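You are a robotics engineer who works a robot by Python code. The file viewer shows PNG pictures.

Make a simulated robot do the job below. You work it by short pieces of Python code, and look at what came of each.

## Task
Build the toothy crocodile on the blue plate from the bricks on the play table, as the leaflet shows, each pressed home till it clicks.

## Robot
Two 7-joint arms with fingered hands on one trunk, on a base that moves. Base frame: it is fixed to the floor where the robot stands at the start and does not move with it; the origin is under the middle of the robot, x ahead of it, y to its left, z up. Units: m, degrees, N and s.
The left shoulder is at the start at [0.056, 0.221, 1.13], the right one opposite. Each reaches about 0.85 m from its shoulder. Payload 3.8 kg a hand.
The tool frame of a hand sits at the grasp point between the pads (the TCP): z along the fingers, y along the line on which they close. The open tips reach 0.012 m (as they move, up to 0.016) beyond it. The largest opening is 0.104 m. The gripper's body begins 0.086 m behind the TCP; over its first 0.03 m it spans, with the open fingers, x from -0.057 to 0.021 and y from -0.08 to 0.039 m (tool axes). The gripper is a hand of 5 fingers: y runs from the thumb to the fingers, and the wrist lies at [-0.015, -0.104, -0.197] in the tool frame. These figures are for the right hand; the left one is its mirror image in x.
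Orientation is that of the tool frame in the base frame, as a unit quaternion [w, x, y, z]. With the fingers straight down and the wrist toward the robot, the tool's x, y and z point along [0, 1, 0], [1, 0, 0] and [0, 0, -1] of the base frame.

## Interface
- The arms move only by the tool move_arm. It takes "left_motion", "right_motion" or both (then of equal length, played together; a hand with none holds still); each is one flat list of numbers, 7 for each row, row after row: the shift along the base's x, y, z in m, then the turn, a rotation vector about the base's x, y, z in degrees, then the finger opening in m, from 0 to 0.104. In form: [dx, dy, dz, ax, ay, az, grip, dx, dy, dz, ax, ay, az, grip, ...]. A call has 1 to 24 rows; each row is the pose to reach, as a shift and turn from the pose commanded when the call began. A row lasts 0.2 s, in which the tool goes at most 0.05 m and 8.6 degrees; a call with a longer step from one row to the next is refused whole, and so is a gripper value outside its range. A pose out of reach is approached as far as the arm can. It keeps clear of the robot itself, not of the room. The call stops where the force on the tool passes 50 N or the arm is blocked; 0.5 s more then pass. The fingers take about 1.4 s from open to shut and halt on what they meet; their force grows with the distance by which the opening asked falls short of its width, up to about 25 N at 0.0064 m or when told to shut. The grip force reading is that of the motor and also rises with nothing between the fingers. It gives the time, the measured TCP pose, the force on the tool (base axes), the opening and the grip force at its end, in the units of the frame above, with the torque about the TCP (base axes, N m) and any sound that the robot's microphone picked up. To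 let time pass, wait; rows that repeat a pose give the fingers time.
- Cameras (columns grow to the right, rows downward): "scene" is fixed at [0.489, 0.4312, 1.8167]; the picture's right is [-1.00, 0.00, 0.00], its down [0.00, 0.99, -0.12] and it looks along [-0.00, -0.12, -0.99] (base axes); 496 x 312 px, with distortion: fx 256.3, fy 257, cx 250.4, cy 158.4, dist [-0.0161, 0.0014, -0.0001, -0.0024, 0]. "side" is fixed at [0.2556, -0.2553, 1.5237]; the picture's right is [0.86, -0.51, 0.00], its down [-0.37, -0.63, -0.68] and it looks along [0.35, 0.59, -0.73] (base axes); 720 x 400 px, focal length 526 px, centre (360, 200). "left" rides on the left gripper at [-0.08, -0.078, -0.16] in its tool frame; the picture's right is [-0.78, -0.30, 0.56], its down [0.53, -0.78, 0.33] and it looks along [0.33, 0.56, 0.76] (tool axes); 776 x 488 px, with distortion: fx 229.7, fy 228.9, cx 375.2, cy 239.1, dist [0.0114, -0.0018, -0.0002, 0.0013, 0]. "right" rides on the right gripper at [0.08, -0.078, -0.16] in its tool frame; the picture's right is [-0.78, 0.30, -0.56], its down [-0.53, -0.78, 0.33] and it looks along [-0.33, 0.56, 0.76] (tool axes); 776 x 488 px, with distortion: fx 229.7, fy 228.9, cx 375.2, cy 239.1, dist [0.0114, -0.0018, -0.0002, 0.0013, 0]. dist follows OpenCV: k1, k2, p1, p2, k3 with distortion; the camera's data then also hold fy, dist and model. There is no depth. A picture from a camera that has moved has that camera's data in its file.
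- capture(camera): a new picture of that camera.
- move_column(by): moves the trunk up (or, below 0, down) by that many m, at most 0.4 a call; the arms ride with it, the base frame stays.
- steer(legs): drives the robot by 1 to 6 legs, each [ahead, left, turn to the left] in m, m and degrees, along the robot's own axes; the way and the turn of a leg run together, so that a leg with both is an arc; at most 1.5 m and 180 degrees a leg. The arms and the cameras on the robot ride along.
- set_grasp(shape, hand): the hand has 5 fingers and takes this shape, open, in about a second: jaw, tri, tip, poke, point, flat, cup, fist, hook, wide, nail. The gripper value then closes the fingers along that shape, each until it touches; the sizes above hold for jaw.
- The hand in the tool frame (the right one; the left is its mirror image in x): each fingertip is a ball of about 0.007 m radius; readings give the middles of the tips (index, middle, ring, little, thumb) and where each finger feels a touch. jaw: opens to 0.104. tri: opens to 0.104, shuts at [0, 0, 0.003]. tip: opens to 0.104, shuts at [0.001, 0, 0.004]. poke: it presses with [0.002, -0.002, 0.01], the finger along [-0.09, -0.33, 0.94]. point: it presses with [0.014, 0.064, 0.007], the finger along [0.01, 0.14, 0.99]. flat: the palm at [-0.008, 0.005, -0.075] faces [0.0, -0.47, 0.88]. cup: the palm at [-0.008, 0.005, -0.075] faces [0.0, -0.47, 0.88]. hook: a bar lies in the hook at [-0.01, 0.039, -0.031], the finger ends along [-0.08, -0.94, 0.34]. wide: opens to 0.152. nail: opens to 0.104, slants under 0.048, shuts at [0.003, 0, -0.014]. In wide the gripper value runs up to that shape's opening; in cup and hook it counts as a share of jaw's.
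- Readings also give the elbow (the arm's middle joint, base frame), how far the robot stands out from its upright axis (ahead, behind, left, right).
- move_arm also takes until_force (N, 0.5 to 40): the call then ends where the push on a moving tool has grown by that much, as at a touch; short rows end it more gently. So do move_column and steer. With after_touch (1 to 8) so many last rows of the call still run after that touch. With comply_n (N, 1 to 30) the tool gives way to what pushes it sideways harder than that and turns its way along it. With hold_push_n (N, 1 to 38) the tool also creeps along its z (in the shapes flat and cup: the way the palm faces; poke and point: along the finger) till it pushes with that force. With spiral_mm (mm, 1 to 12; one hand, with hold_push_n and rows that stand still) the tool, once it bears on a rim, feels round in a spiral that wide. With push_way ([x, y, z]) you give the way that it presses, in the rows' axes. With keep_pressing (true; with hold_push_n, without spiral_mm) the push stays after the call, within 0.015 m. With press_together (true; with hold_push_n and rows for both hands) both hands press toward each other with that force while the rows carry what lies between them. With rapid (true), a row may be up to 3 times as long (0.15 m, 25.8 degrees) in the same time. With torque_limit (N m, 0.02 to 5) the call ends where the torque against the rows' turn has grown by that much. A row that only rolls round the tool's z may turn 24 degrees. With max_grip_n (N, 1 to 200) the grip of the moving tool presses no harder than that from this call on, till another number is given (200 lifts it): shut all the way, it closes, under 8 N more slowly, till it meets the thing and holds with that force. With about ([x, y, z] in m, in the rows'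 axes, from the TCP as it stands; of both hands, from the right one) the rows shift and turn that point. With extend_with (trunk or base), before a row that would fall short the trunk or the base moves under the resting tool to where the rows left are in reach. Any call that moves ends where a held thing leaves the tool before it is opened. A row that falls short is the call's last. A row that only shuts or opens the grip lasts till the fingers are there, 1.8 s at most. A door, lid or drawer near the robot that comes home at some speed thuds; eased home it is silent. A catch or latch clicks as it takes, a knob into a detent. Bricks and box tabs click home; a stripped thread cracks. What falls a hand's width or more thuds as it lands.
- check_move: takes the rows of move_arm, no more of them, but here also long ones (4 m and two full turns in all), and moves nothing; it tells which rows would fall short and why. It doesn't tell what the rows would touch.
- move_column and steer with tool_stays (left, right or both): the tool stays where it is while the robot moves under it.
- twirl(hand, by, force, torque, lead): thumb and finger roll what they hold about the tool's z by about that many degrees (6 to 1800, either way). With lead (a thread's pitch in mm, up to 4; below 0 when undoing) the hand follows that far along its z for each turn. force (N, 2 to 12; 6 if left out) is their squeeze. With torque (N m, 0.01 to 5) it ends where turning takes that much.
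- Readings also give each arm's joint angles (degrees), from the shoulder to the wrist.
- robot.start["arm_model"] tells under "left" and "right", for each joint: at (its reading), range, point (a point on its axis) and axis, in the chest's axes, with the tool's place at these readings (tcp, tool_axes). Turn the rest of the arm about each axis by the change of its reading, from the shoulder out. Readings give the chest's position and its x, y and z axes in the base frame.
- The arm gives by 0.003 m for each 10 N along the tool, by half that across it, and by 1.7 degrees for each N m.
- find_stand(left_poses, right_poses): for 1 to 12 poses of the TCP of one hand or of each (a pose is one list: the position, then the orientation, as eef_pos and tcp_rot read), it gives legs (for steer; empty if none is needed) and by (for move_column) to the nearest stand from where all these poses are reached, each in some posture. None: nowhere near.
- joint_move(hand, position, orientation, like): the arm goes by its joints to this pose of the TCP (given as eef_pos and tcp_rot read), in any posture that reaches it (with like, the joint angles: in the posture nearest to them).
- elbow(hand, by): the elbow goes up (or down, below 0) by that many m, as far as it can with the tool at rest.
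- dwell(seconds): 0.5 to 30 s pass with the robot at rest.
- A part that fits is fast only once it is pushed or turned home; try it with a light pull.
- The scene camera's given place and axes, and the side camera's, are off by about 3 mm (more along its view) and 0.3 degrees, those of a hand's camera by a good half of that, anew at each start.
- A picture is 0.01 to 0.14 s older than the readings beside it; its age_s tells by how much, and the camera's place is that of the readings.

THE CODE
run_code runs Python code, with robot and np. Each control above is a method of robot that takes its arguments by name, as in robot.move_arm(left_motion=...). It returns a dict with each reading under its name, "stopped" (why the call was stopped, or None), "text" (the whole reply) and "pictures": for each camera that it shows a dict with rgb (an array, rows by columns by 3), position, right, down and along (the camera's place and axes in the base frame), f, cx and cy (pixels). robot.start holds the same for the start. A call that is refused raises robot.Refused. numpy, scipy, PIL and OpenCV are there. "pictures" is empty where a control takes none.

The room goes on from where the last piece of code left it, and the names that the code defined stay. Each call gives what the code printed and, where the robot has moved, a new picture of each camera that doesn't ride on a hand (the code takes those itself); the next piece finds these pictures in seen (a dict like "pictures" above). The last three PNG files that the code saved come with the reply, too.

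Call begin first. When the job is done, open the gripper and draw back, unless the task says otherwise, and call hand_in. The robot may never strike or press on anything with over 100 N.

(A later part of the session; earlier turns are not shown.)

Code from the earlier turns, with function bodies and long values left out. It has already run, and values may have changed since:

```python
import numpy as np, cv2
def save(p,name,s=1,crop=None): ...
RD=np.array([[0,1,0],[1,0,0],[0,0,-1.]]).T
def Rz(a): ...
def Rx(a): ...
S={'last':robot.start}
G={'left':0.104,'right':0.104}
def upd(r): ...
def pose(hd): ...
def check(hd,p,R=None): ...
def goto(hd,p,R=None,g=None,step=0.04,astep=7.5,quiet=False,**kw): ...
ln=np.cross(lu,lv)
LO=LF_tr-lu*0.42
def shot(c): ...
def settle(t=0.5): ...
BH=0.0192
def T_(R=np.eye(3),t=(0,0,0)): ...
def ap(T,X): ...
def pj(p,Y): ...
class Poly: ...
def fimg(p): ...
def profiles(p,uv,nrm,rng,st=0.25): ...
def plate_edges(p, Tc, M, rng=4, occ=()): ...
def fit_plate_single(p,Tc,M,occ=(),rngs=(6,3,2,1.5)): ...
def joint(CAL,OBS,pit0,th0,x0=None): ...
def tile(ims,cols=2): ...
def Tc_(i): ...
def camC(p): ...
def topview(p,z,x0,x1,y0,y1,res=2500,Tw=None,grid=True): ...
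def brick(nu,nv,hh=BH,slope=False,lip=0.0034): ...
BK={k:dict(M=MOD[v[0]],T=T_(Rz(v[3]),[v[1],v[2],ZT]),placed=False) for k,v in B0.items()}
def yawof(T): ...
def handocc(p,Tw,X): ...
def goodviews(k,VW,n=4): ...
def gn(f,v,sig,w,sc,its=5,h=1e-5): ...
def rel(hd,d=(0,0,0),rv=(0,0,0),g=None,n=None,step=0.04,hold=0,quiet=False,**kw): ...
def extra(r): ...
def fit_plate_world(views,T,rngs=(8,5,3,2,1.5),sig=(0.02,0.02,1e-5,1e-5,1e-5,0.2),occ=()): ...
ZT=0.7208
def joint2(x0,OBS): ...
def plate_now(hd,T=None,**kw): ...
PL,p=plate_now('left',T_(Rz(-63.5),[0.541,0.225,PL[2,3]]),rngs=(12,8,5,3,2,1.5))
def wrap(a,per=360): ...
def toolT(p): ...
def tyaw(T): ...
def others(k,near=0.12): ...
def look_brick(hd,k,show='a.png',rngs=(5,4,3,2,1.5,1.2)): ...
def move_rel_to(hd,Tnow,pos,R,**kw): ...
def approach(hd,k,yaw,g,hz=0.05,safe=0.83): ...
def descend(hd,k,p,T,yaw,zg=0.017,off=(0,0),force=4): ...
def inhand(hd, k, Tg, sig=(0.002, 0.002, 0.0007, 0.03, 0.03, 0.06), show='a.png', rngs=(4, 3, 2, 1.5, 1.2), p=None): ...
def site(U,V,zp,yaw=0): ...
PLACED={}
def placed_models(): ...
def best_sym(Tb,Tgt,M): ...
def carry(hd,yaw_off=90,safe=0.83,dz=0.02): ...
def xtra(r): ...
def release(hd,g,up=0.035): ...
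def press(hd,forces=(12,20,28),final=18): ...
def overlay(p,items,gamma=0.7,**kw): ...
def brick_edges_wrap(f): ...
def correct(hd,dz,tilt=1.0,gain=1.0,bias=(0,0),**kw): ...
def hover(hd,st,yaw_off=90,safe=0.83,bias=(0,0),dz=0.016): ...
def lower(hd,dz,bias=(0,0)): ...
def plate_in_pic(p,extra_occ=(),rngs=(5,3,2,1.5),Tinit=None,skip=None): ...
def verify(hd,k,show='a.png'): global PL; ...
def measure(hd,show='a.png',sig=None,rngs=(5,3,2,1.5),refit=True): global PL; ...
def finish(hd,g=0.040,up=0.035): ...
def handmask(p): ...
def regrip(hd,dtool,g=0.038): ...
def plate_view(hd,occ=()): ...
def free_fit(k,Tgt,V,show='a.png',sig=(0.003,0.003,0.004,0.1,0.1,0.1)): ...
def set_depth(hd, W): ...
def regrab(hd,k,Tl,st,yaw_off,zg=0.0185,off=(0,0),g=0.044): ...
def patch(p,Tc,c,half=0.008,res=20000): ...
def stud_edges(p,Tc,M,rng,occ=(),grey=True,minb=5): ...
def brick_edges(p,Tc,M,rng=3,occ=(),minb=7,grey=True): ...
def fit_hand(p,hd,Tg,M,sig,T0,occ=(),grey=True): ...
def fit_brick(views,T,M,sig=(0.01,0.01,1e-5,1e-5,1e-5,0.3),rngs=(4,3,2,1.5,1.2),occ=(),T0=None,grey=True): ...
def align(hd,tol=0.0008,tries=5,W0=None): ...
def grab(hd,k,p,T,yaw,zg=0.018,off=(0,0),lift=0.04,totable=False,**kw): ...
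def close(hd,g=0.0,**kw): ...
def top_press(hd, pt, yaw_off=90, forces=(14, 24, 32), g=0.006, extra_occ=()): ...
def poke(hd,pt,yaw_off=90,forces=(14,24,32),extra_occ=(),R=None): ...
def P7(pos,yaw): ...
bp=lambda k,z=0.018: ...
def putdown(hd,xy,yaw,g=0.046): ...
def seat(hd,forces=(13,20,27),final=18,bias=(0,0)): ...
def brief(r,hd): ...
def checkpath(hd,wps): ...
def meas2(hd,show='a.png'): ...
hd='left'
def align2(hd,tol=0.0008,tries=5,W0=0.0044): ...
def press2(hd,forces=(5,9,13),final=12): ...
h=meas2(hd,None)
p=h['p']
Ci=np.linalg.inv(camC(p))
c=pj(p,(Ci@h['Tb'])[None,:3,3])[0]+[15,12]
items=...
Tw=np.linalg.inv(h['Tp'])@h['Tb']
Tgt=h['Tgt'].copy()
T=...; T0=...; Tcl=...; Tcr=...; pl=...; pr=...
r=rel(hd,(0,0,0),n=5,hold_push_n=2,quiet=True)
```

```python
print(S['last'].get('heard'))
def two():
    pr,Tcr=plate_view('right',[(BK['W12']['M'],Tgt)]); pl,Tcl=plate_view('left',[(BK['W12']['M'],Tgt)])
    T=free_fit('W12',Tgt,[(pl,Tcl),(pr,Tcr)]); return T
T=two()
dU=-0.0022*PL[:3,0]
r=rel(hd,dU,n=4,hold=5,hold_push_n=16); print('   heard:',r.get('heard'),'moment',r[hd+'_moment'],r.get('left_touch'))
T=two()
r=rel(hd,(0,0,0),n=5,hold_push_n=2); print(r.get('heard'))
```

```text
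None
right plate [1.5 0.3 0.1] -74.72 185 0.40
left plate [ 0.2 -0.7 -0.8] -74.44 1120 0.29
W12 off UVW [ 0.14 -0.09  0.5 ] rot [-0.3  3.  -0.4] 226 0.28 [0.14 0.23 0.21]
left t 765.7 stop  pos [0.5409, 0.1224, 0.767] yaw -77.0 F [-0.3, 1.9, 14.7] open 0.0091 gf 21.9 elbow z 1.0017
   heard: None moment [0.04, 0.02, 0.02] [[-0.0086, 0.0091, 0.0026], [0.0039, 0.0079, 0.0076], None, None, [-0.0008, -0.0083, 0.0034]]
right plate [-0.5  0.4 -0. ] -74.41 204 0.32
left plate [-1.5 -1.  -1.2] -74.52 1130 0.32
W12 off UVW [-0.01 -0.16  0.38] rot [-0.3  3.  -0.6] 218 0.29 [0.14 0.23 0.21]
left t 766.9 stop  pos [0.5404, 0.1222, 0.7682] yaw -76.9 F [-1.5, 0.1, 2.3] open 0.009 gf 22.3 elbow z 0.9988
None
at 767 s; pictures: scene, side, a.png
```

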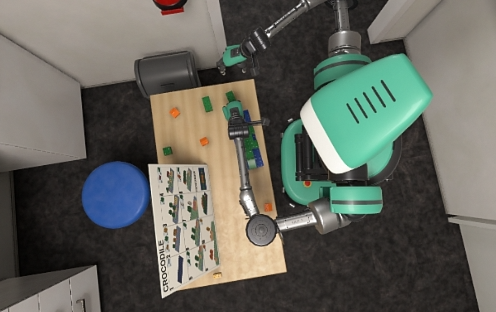

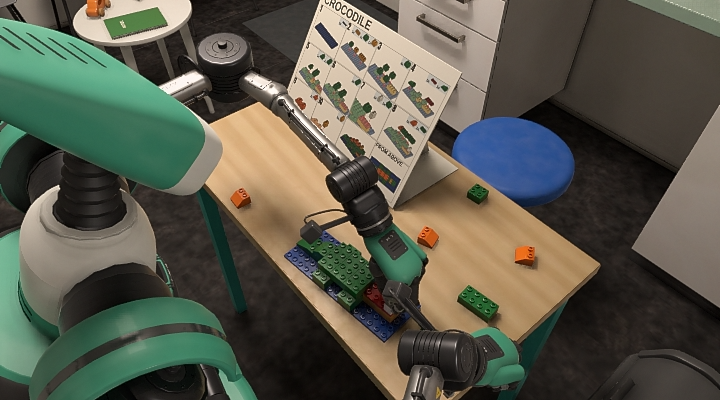

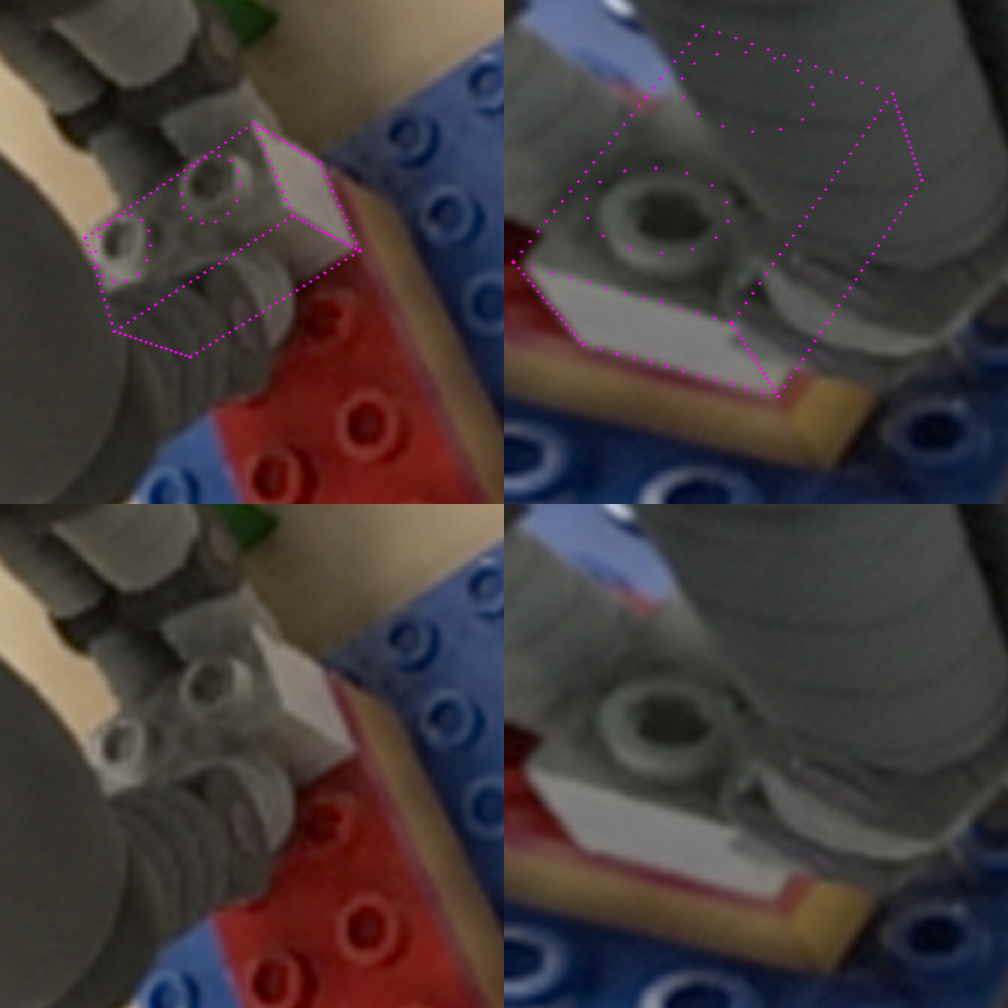

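```python
r=rel(hd,(0,0,0),n=4,hold_push_n=1.0,quiet=True)
r=rel(hd,g=0.024,n=1,hold=1); print(r.get('heard'))
r=rel(hd,(0,0,0.03),step=0.008); print(r.get('heard')); settle()
T=two()
```

```text
left t 769.5 stop  pos [0.541, 0.1253, 0.7681] yaw -76.9 F [-0.2, 0.2, 0.5] open 0.0263 gf 0.0 elbow z 0.9988
None
left t 770.7 stop  pos [0.5405, 0.1239, 0.798] yaw -76.9 F [-0.1, -0.1, 0.1] open 0.026 gf 0.1 elbow z 1.011
None
right plate [ 0.1  2.8 -0.8] -74.48 320 0.42
left plate [-1.2  0.9 -0.1] -74.59 1239 0.30
W12 off UVW [ 0.14 -0.07  0.49] rot [ 0.2  2.  -0.7] 288 0.27 [0.15 0.17 0.18]
at 771 s; pictures: scene, side, a.png
```

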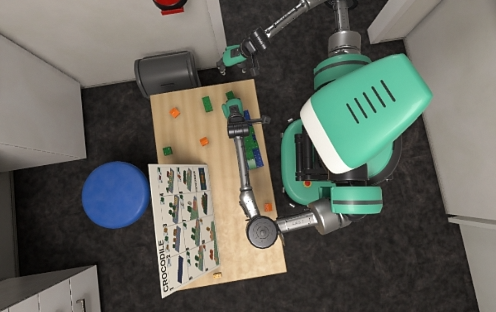

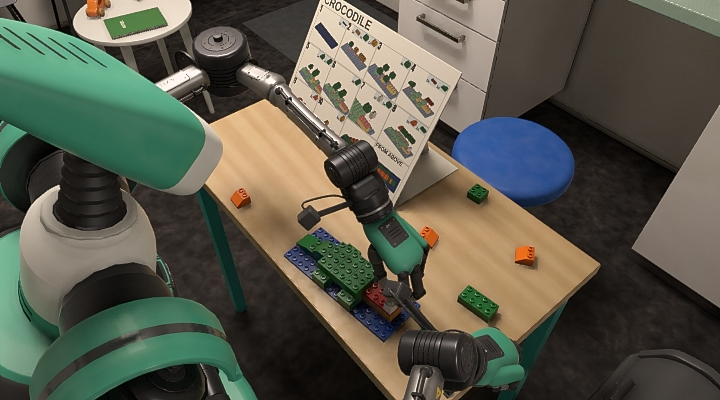

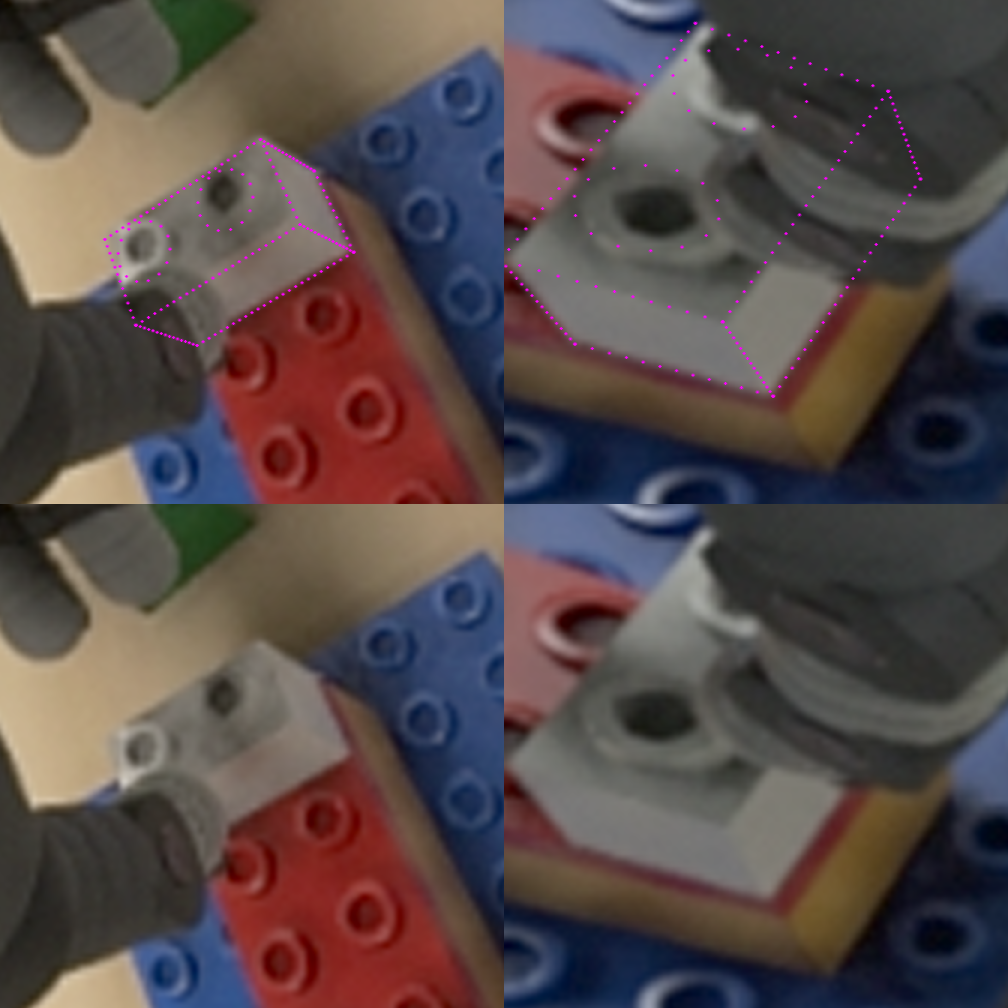

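```python
rel('right',(0,-0.02,0),quiet=True)
rel(hd,(0,0,0.035),quiet=True,max_grip_n=200)
r=upd(robot.set_grasp(shape='poke',hand='left')); G['left']=0.104; print(r['left_fingertips'])
pt=ap(Tgt,np.array([0,0,BH+0.0044+0.0062]))+np.array([-0.001,0,0]); print(pt)
got=poke('left',pt,yaw_off=0,forces=(10,16,24),extra_occ=[(BK['W12']['M'],Tgt)]); print(got); settle()
T=two()
```

```text
[[-0.0019, 0.0071, 0.0046], [0.0087, -0.0041, -0.0415], [0.0248, -0.007, -0.0515], [0.0394, -0.0089, -0.0552], [-0.011, 0.0023, -0.0382]]
[0.102545 0.       0.0554  ]
left plate [-0.1 -0.5 -1. ] -74.49 1361 0.29
   press point error [ 6.9 -0.5  0. ] height 18.5
left plate [-1.   1.1 -1.7] -74.58 1302 0.27
   press point error [ 1.2 -0.1  0. ] height 17.9
left plate [-1.2 -0.2 -0.7] -74.54 1279 0.28
   press point error [ 0.3 -0.1  0. ] height 17.6
left t 779.7 stop  pos [0.5438, 0.1234, 0.785] yaw -74.1 F [0.2, 0.2, 0.3] open 0.0 gf 0.0 elbow z 1.0162
[[0.0029, 0.0015, 0.0092], None, None, None, None]
left t 781.5 stop  pos [0.544, 0.1229, 0.7845] yaw -74.1 F [-0.2, 1.4, 9.8] open 0.0 gf 0.0 elbow z 1.0183
   heard: click moment [0.01, -0.01, 0.02] [[0.0034, -0.0001, 0.0089], None, None, None, None] [-0.0022, -0.0006, 0.0016]
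True
right plate [-0.8 -1.5 -0.3] -74.48 217 0.40
left plate [-2.1  4.2 -0.7] -74.73 1267 0.25
W12 off UVW [ 0.74  0.3  -0.91] rot [ 0.1 -0.8 -0.2] 221 0.17 [0.24 0.27 0.17]
at 785 s; pictures: scene, side, a.png
```

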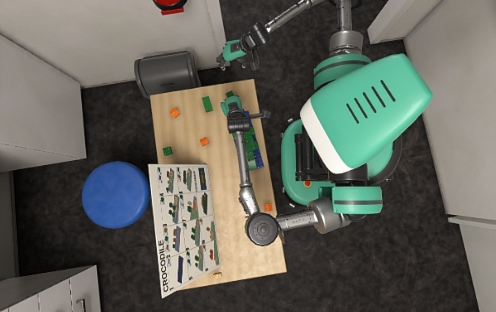

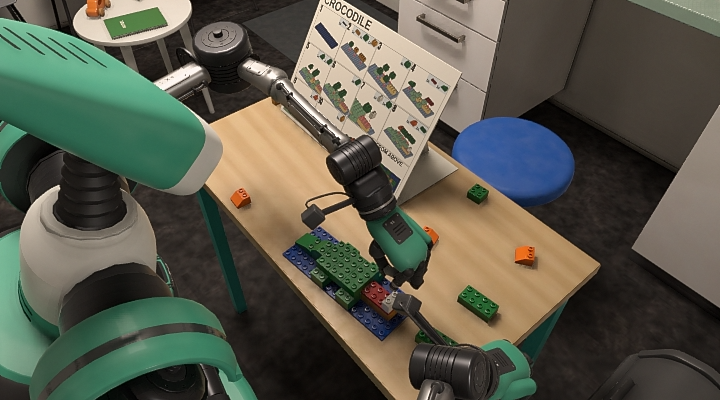

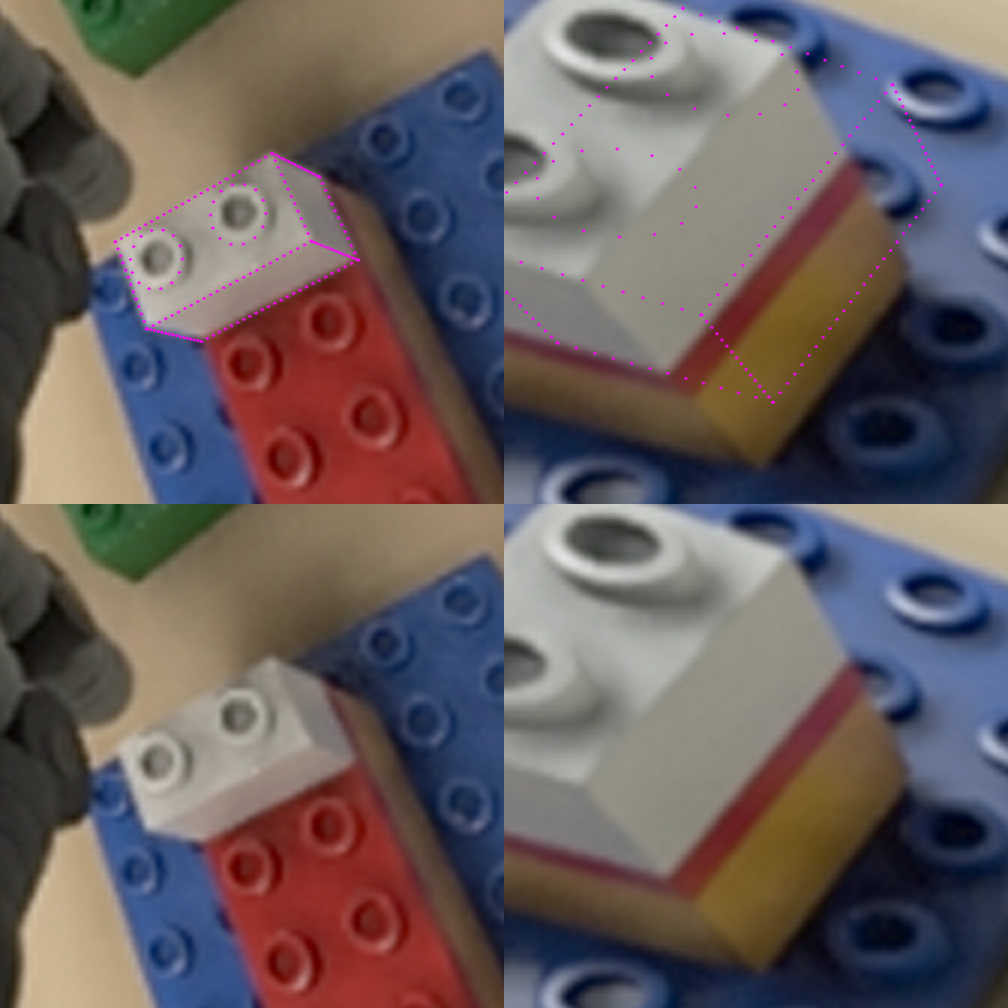

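```python
PLACED['W12']=Tgt.copy(); BK['W12']['placed']=True
p=verify('left','W12',show='c.png')
goto('right',[0.58,-0.10,0.90],Rz(10)@RD,quiet=True)
goto('left',pose('left')[0]*[1,1,0]+[0,0,0.87],quiet=True)
goto('left',(0.50,0.60,0.88),Rz(-55)@RD)
r=upd(robot.set_grasp(shape='tip',hand='left')); G['left']=0.104
print(checkpath('right',[((0.80,0.20,0.84),15),((0.849,0.27,0.80),15),((0.849,0.27,0.738),15)]))
print(LO,ln)
```

```text
verify W12 height off 0.11 mm rot [ 0.2 -0.2 -0. ] n 185 rms 0.18 | plate [0.5133 0.2255] -74.73 1305 0.25
left t 789.9 stop  pos [0.5012, 0.5927, 0.8806] yaw -55.2 F [0.3, 0.3, -0.1] open 0.0 gf 0.1 elbow z 0.9881
every row is in reach
right fingertips at the last pose, as now bent (base frame): [[0.885, 0.29, 0.736], [0.89, 0.274, 0.736], [0.847, 0.245, 0.795], [0.848, 0.234, 0.802], [0.806, 0.259, 0.737]]
[0.76243023 0.76370956 0.9863    ] [-0.86003504 -0.12533909  0.4946007 ]
at 791 s; pictures: scene, side, c.png
```

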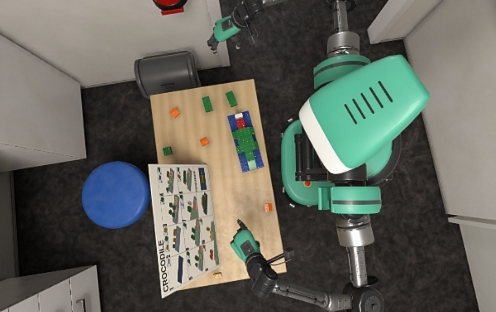

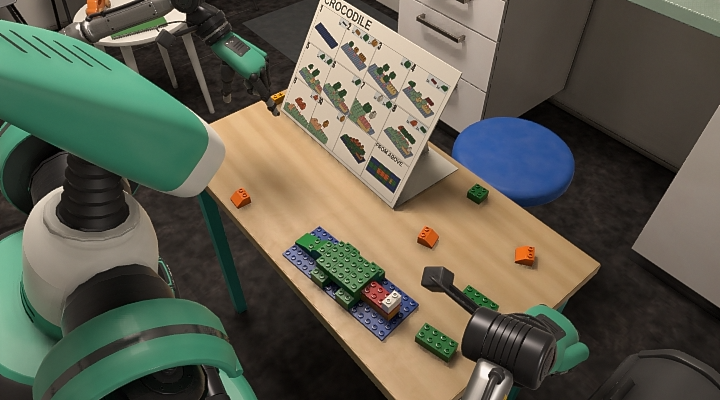

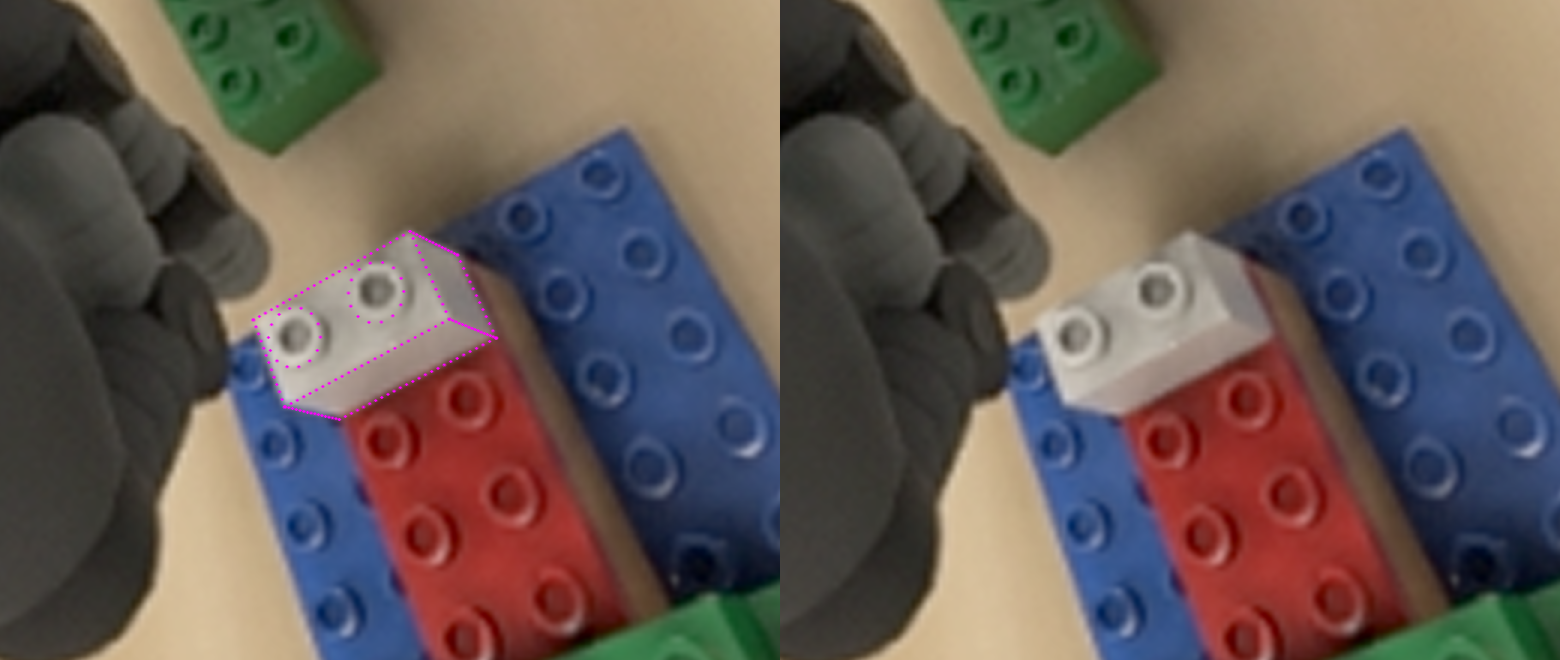

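```python
print(checkpath('right',[((0.75,0.10,0.84),60),((0.849,0.24,0.80),104.7),((0.849,0.27,0.77),104.7),((0.849,0.27,0.738),104.7)]))
print(S['last']['chest position'],S['last']['chest axes'])
```

```text
right hand would fall short: row 2, 3, 4 (row 2: the arm is stretched; short by 0.087 m and 22.0 degrees; no clear posture reaches the last pose from here; it does with the base 0.2 m ahead and 0.0 to the left; with extend_with the robot looks for a place from which the rows are in reach)
right fingertips at the last pose, as now bent (base frame): [[0.828, 0.309, 0.736], [0.844, 0.313, 0.736], [0.873, 0.27, 0.795], [0.884, 0.271, 0.802], [0.858, 0.229, 0.737]]
[0.14, 0.2627, 0.9991] [[0.9379, 0.0001, -0.347], [-0.0001, 1.0, 0.0], [0.347, 0.0, 0.9379]]
at 791 s; pictures: scene, side
```

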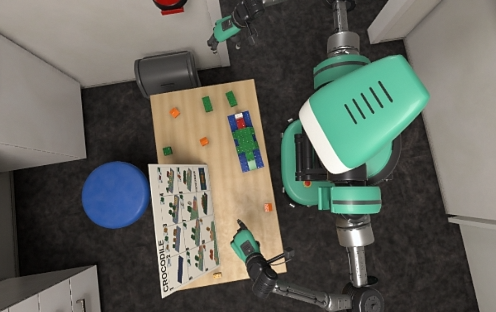

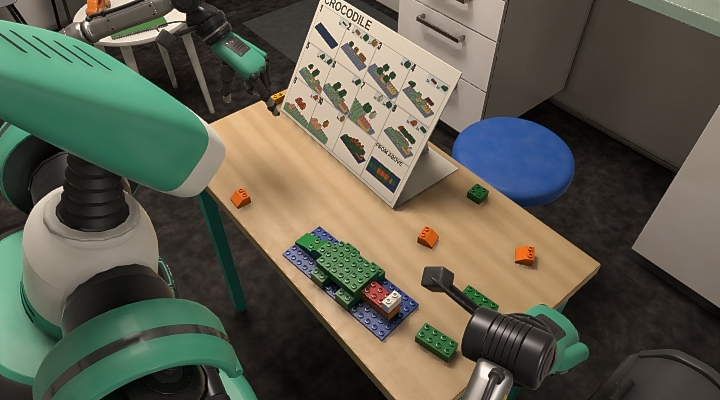

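```python
Rr=Rz(14.7)@Rx(17)@RD
print(Rr[:,2])
for z in (0.738,0.772):
    cam=np.array([0.849,0.27,z])+Rr@np.array([0.08,-0.078,-0.16]); edge=np.array([0.678,0.327])+(cam[2]-ZT)*0.569*np.array([0.9895,0.144]); print(cam.round(3),edge.round(3))
print(check('right',[0.849,0.27,0.738],Rr))
goto('right',[0.78,0.16,0.84],Rr,g=0.05,quiet=True); goto('right',[0.849,0.235,0.78],Rr,quiet=True); r=goto('right',[0.849,0.265,0.772],Rr,step=0.015,until_force=3); settle()
p,T,inf=look_brick('right','G22e'); save(p,'b.png',2); print(S['last']['right_elbow'])
```

```text
[-0.07419164  0.28280172 -0.95630476]
[0.766 0.279 0.914] [0.787 0.343]
[0.766 0.279 0.948] [0.806 0.346]
every row is in reach
right fingertips at the last pose, as now bent (base frame): [[0.885, 0.291, 0.739], [0.889, 0.275, 0.734], [0.851, 0.23, 0.785], [0.852, 0.218, 0.789], [0.805, 0.261, 0.737]]
right t 796.0 stop  pos [0.8508, 0.2645, 0.7715] yaw 14.7 F [0.0, -0.2, 0.4] open 0.0494 gf 0.2 elbow z 0.9219
G22e seen [0.8486 0.2698] 14.4 shift mm [-0.  -0.4] n 200 rms 0.29 score 113
[0.4646, 0.0426, 0.9225]
at 797 s; pictures: scene, side, a.png, b.png
```

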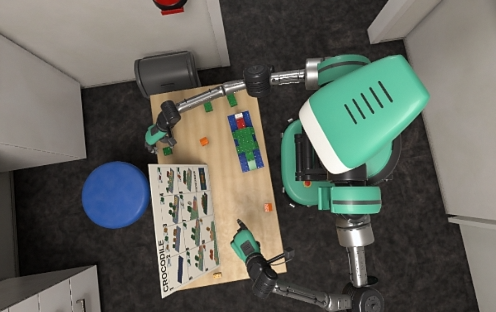

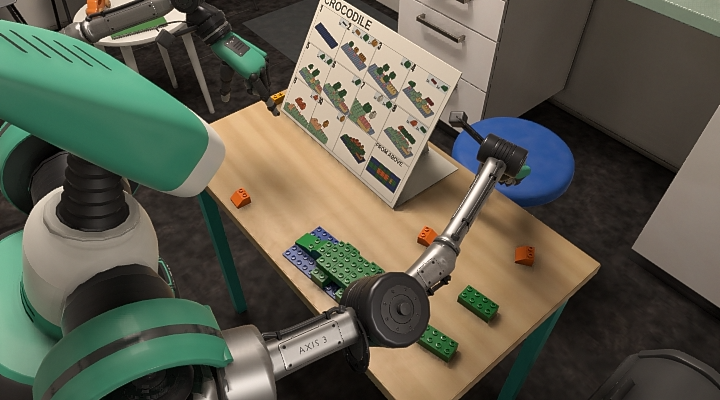

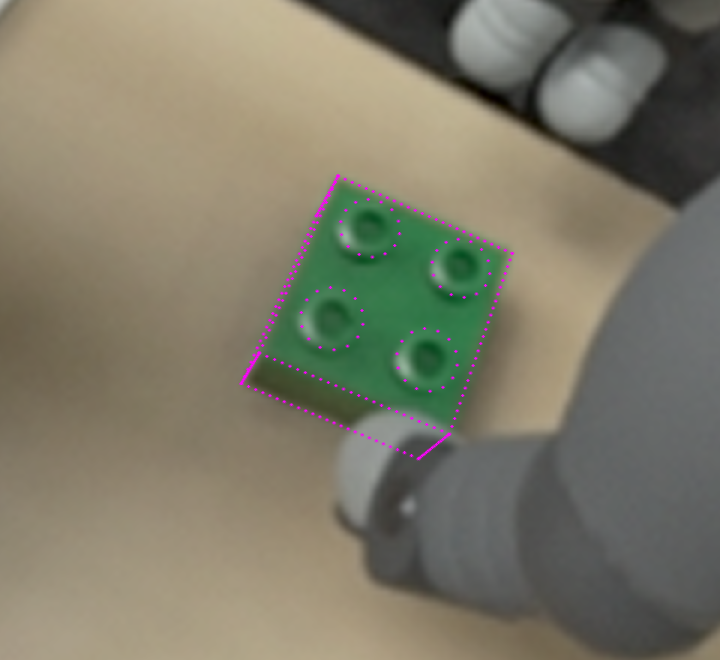

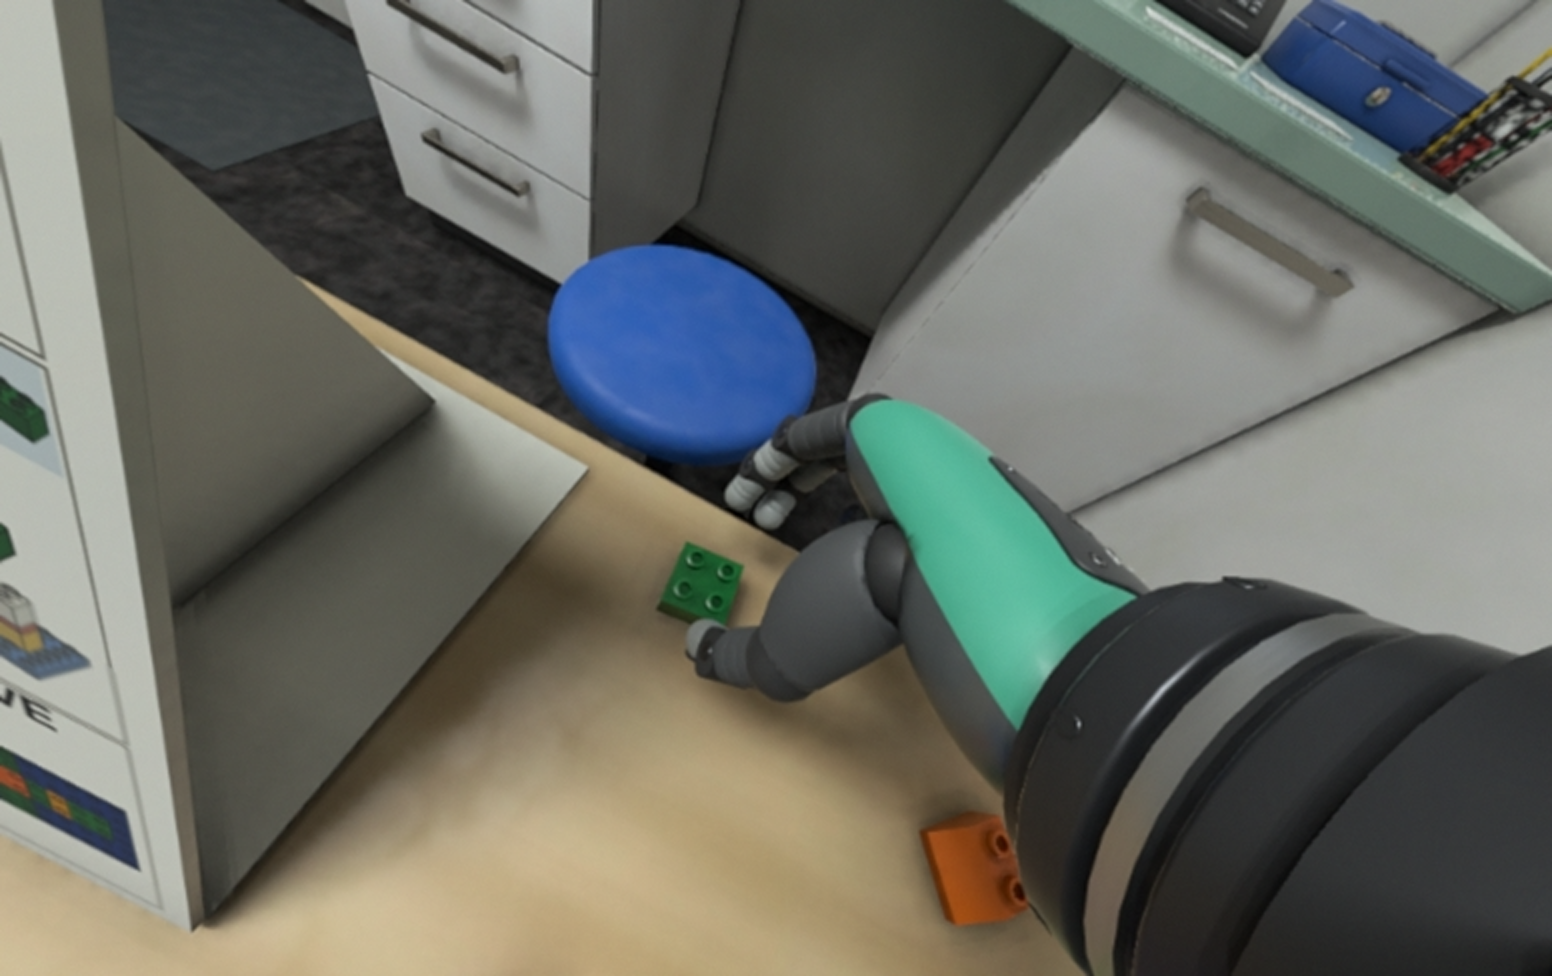

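```python
hd='right'; BK['G22e']['T']=T
Tt=toolT(p); tgt=T[:3,3]+Rz(14.4)@np.array([0.001,-0.001,0]); 
move_rel_to(hd,Tt,[tgt[0],tgt[1],Tt[2,3]-0.004],Rr,quiet=True,hold=1)
r=rel(hd,(0,0,ZT+0.0175-Tt[2,3]+0.004),step=0.008,until_force=3); settle()
p,T1,inf=look_brick(hd,'G22e',rngs=(3,2,1.5,1.2)); Tg=np.linalg.inv(toolT(p))@T1
print((Rz(-14.4)@(T1[:3,3]-toolT(p)[:3,3])*1000).round(1))
r=close(hd,max_grip_n=14)
r=rel(hd,(0,0,0.015),step=0.006); settle()
p3,Tg,inf=inhand(hd,'G22e',Tg,sig=(0.002,0.002,0.0005,0.04,0.04,0.06),show='b.png')
Tb=toolT(p3)@Tg; print(Tb[:3,2],Tb[:3,3])
```

```text
right t 798.7 stop  pos [0.8501, 0.2701, 0.7374] yaw 14.7 F [0.1, -0.1, 0.1] open 0.0494 gf 0.0 elbow z 0.9113
G22e seen [0.8486 0.2698] 15.4 shift mm [0. 0.] n 208 rms 0.32 score 102
[ -2.8   2.1 -16. ]
right t 801.1 stop  pos [0.8499, 0.2704, 0.7378] yaw 14.7 F [-0.5, 0.0, 0.0] open 0.0262 gf 13.7 elbow z 0.9113
tips [[0.0076, 0.0201, 0.0039], [-0.0097, 0.0201, 0.004], [0.0, -0.0211, 0.0029]] touch [[0.0084, 0.0152, 0.004], [-0.0091, 0.0153, 0.004], None, None, [0.0012, -0.0165, 0.0032]]
right t 802.2 stop  pos [0.8477, 0.2702, 0.7541] yaw 14.7 F [0.9, -0.3, 0.1] open 0.0259 gf 13.7 elbow z 0.9145
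in hand [-4.4 -2.6 15.5] tilt [ 0.5 20.2] yaw 0.9 n 156 rms 0.35 sd [0.58 0.22 0.47] [0.7 1.3 0.4]
[-0.01300964  0.06192845  0.9979958 ] [0.84792753 0.26874592 0.73790893]
at 803 s; pictures: scene, side, a.png, b.png
```

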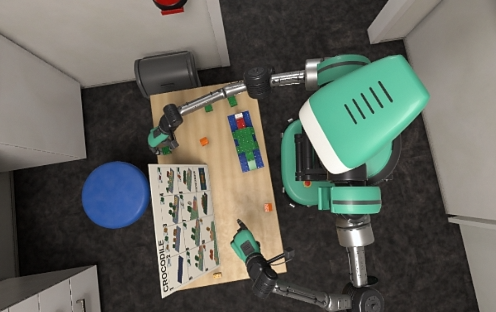

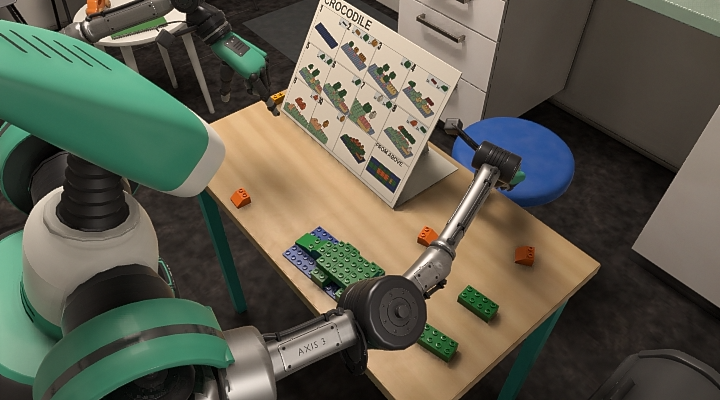

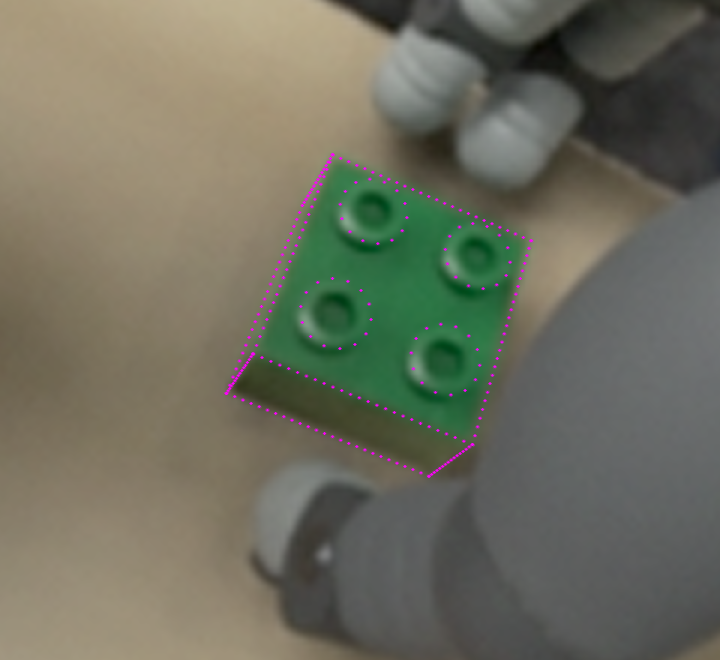

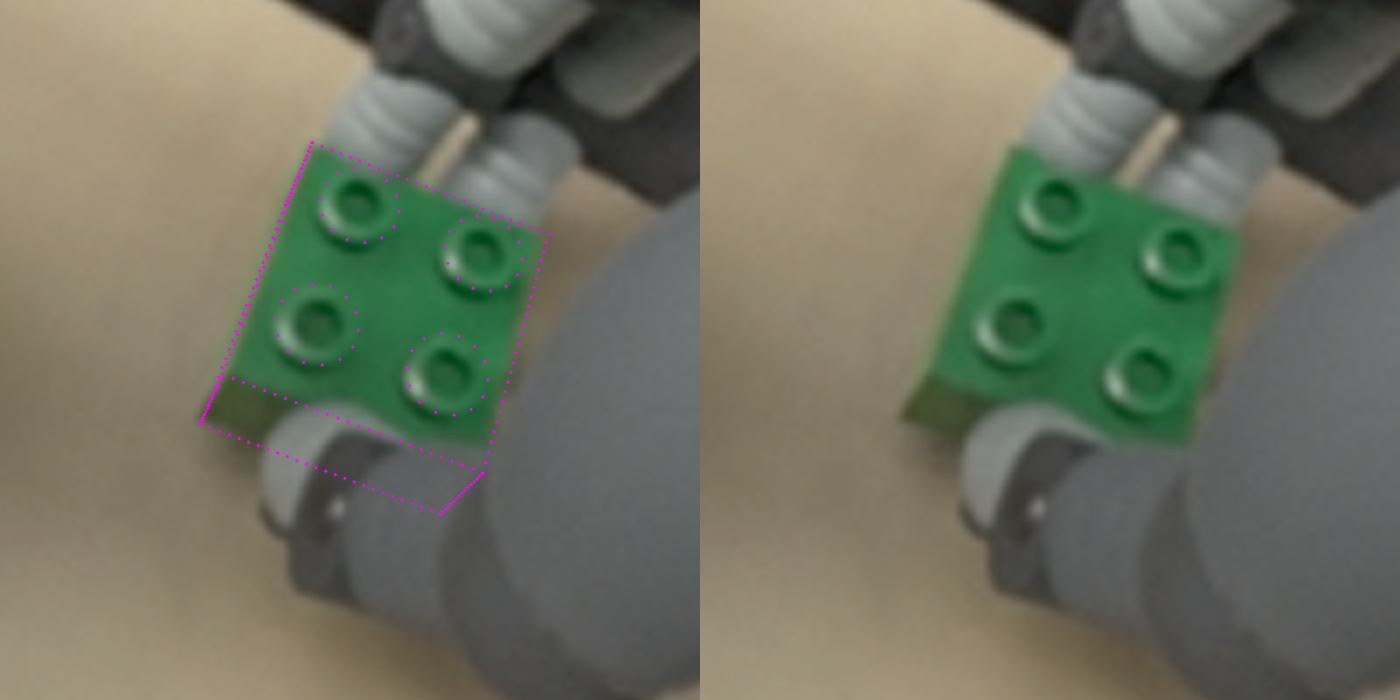

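```python
rel(hd,(-0.02,-0.06,0.0),step=0.02,quiet=True); rel(hd,(-0.045,0.0,0.0),step=0.02,quiet=True)
rel(hd,(0,0,-0.009),step=0.004,quiet=True,until_force=2)
r=rel(hd,(0,0,-0.014),n=10,until_force=2); settle()
p=shot(hd); T=toolT(p)@Tg; BK['G22e']['T']=T_(Rz(yawof(T)),[T[0,3],T[1,3],ZT]); print(T[:3,3])
rel(hd,g=0.05,n=1,hold=1,quiet=True,max_grip_n=200); rel(hd,(0,0,0.035),step=0.008,quiet=True)
goto(hd,[T[0,3],T[1,3],ZT+0.05],Rz(yawof(T)+90*np.round((15-yawof(T))/90))@RD,quiet=True); settle()
p,T,inf=look_brick(hd,'G22e')
if inf['rms']<0.45:
    h=grab(hd,'G22e',p,T,15,zg=0.018,off=(-0.0012,0.0))
```

```text
right t 808.0 stop stopped in row 6 (right hand): the force on the tool changed pos [0.7838, 0.211, 0.7378] yaw 14.7 F [0.3, 0.7, 0.2] open 0.0259 gf 14.1 elbow z 0.8631
[0.7816112  0.2099908  0.72201908]
G22e seen [0.7831 0.2115] 16.6 shift mm [1.5 1.5] n 216 rms 0.36 score 110
right t 815.4 stop  pos [0.7797, 0.2097, 0.7401] yaw 16.3 F [0.3, -0.3, -0.2] open 0.0496 gf 0.0 elbow z 0.8816
G22e seen [0.7826 0.2118] 17.1 shift mm [-0.5  0.3] n 232 rms 0.33 score 119
   grip error [-0.1  2.   0.2]
G22e seen [0.7821 0.2102] 16.8 shift mm [-1.  -1.3] n 235 rms 0.40 score 107
   grip error [ 1.5  0.6 -0.1]
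G22e seen [0.7814 0.2119] 16.7 shift mm [-1.7  0.4] n 235 rms 0.41 score 105
   grip error [ 0.7 -0.7 -0.3]
right t 820.1 stop  pos [0.7824, 0.2111, 0.7397] yaw 16.3 F [0.1, 0.2, 0.7] open 0.0233 gf 24.8 elbow z 0.8825
tips [[0.0087, 0.0188, 0.0037], [-0.009, 0.0194, 0.0039], [-0.0003, -0.0216, 0.0025]] touch [[0.0094, 0.0148, 0.0044], [-0.0089, 0.015, 0.0037], None, None, [-0.0004, -0.0172, 0.0026]]
right t 821.6 stop  pos [0.7823, 0.2093, 0.7808] yaw 16.3 F [-0.7, 0.5, -0.4] open 0.0228 gf 25.4 elbow z 0.8991
in hand [ 1.3 -2.  17.8] tilt [-0.1  1. ] yaw -0.6 n 171 rms 0.29 sd [0.31 0.23 0.2 ] [0.7 0.8 0.5]
at 822 s; pictures: scene, side, a.png, b.png
```

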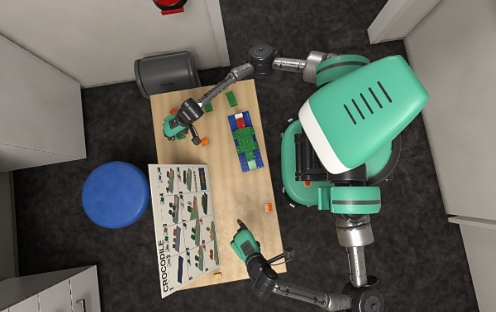

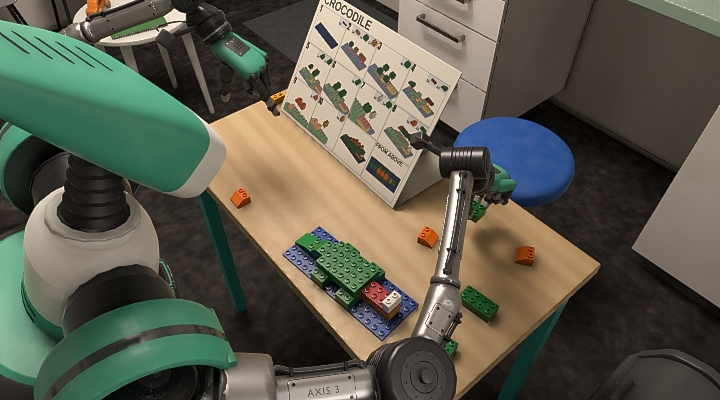

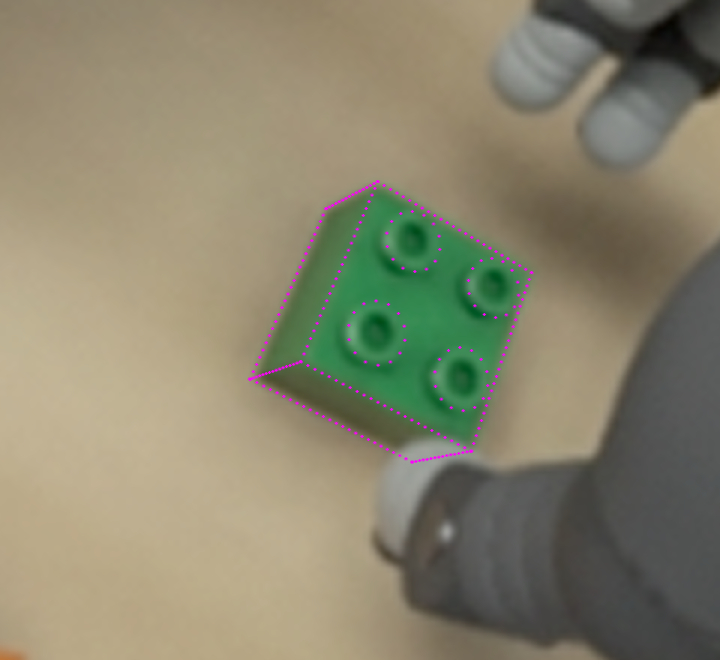

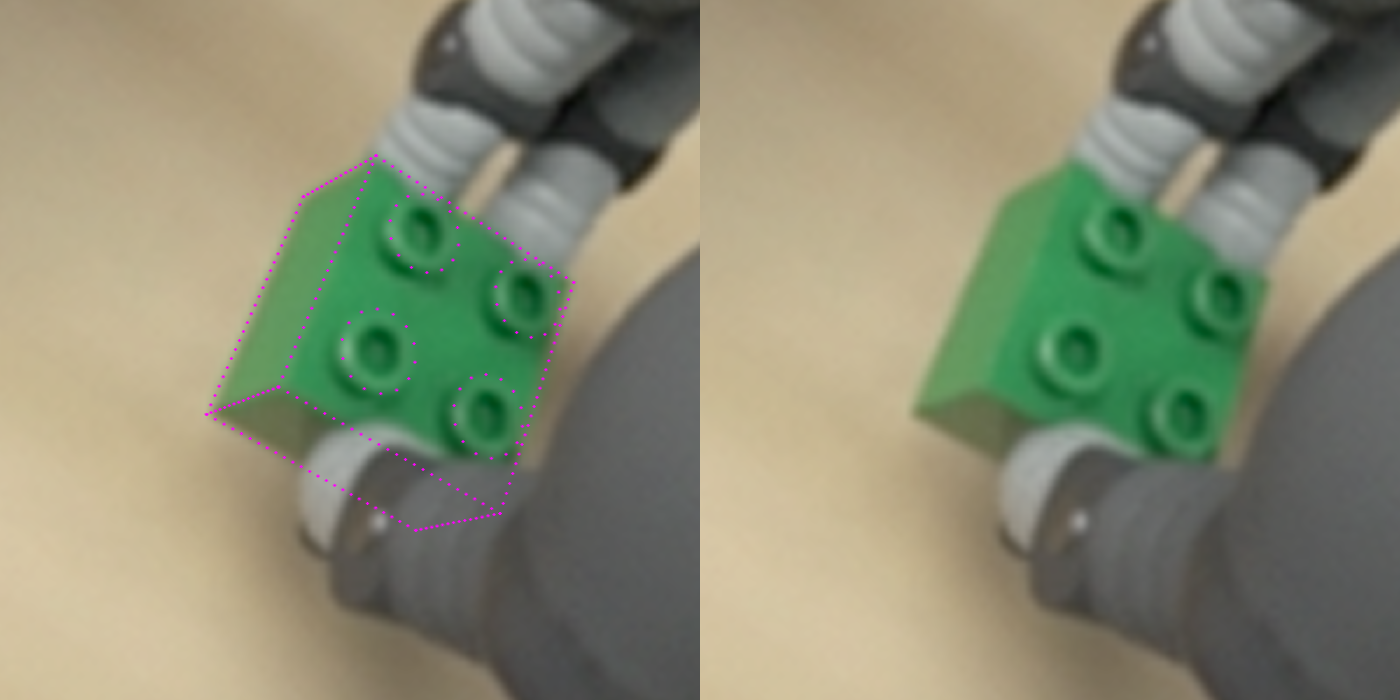

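```python
h=hover('right',site(4,0,4),bias=(0.002,0),dz=0.027,safe=0.84)
if h: h=lower('right',0.0095,bias=(0.002,0))
```

```text
right t 825.6 stop  pos [0.5307, 0.1646, 0.8093] yaw 15.7 F [0.3, 0.2, -0.7] open 0.023 gf 25.3 elbow z 0.8911
 off UVW [ 1.4 -0.6 38.2] rot [-0.4 -1.5 -0.2] | plate 1763 0.31 [-0.8  1.   0.6] -74.7 | hand [ 1.3 -2.1 17.8] 162 0.27
 off UVW [ 2.2 -0.3 27.7] rot [ 0.1 -0.3  0.3] | plate 1706 0.33 [0.9 0.1 0.7] -74.7 | hand [ 1.3 -2.1 17.8] 160 0.24
touched on the way down [0.0, 0.5, 1.4] [[0.0084, 0.015, 0.0038], [-0.009, 0.0146, 0.0042], None, None, [0.0012, -0.0177, 0.0026]]
 off UVW [-0.1 -0.2 11.7] rot [ 0.2  0.5 -1. ] | plate 1576 0.33 [ 0.3  1.1 -0.2] -74.8 | hand [ 1.3 -2.2 17.8] 137 0.16
at 830 s; pictures: scene, side, a.png
```

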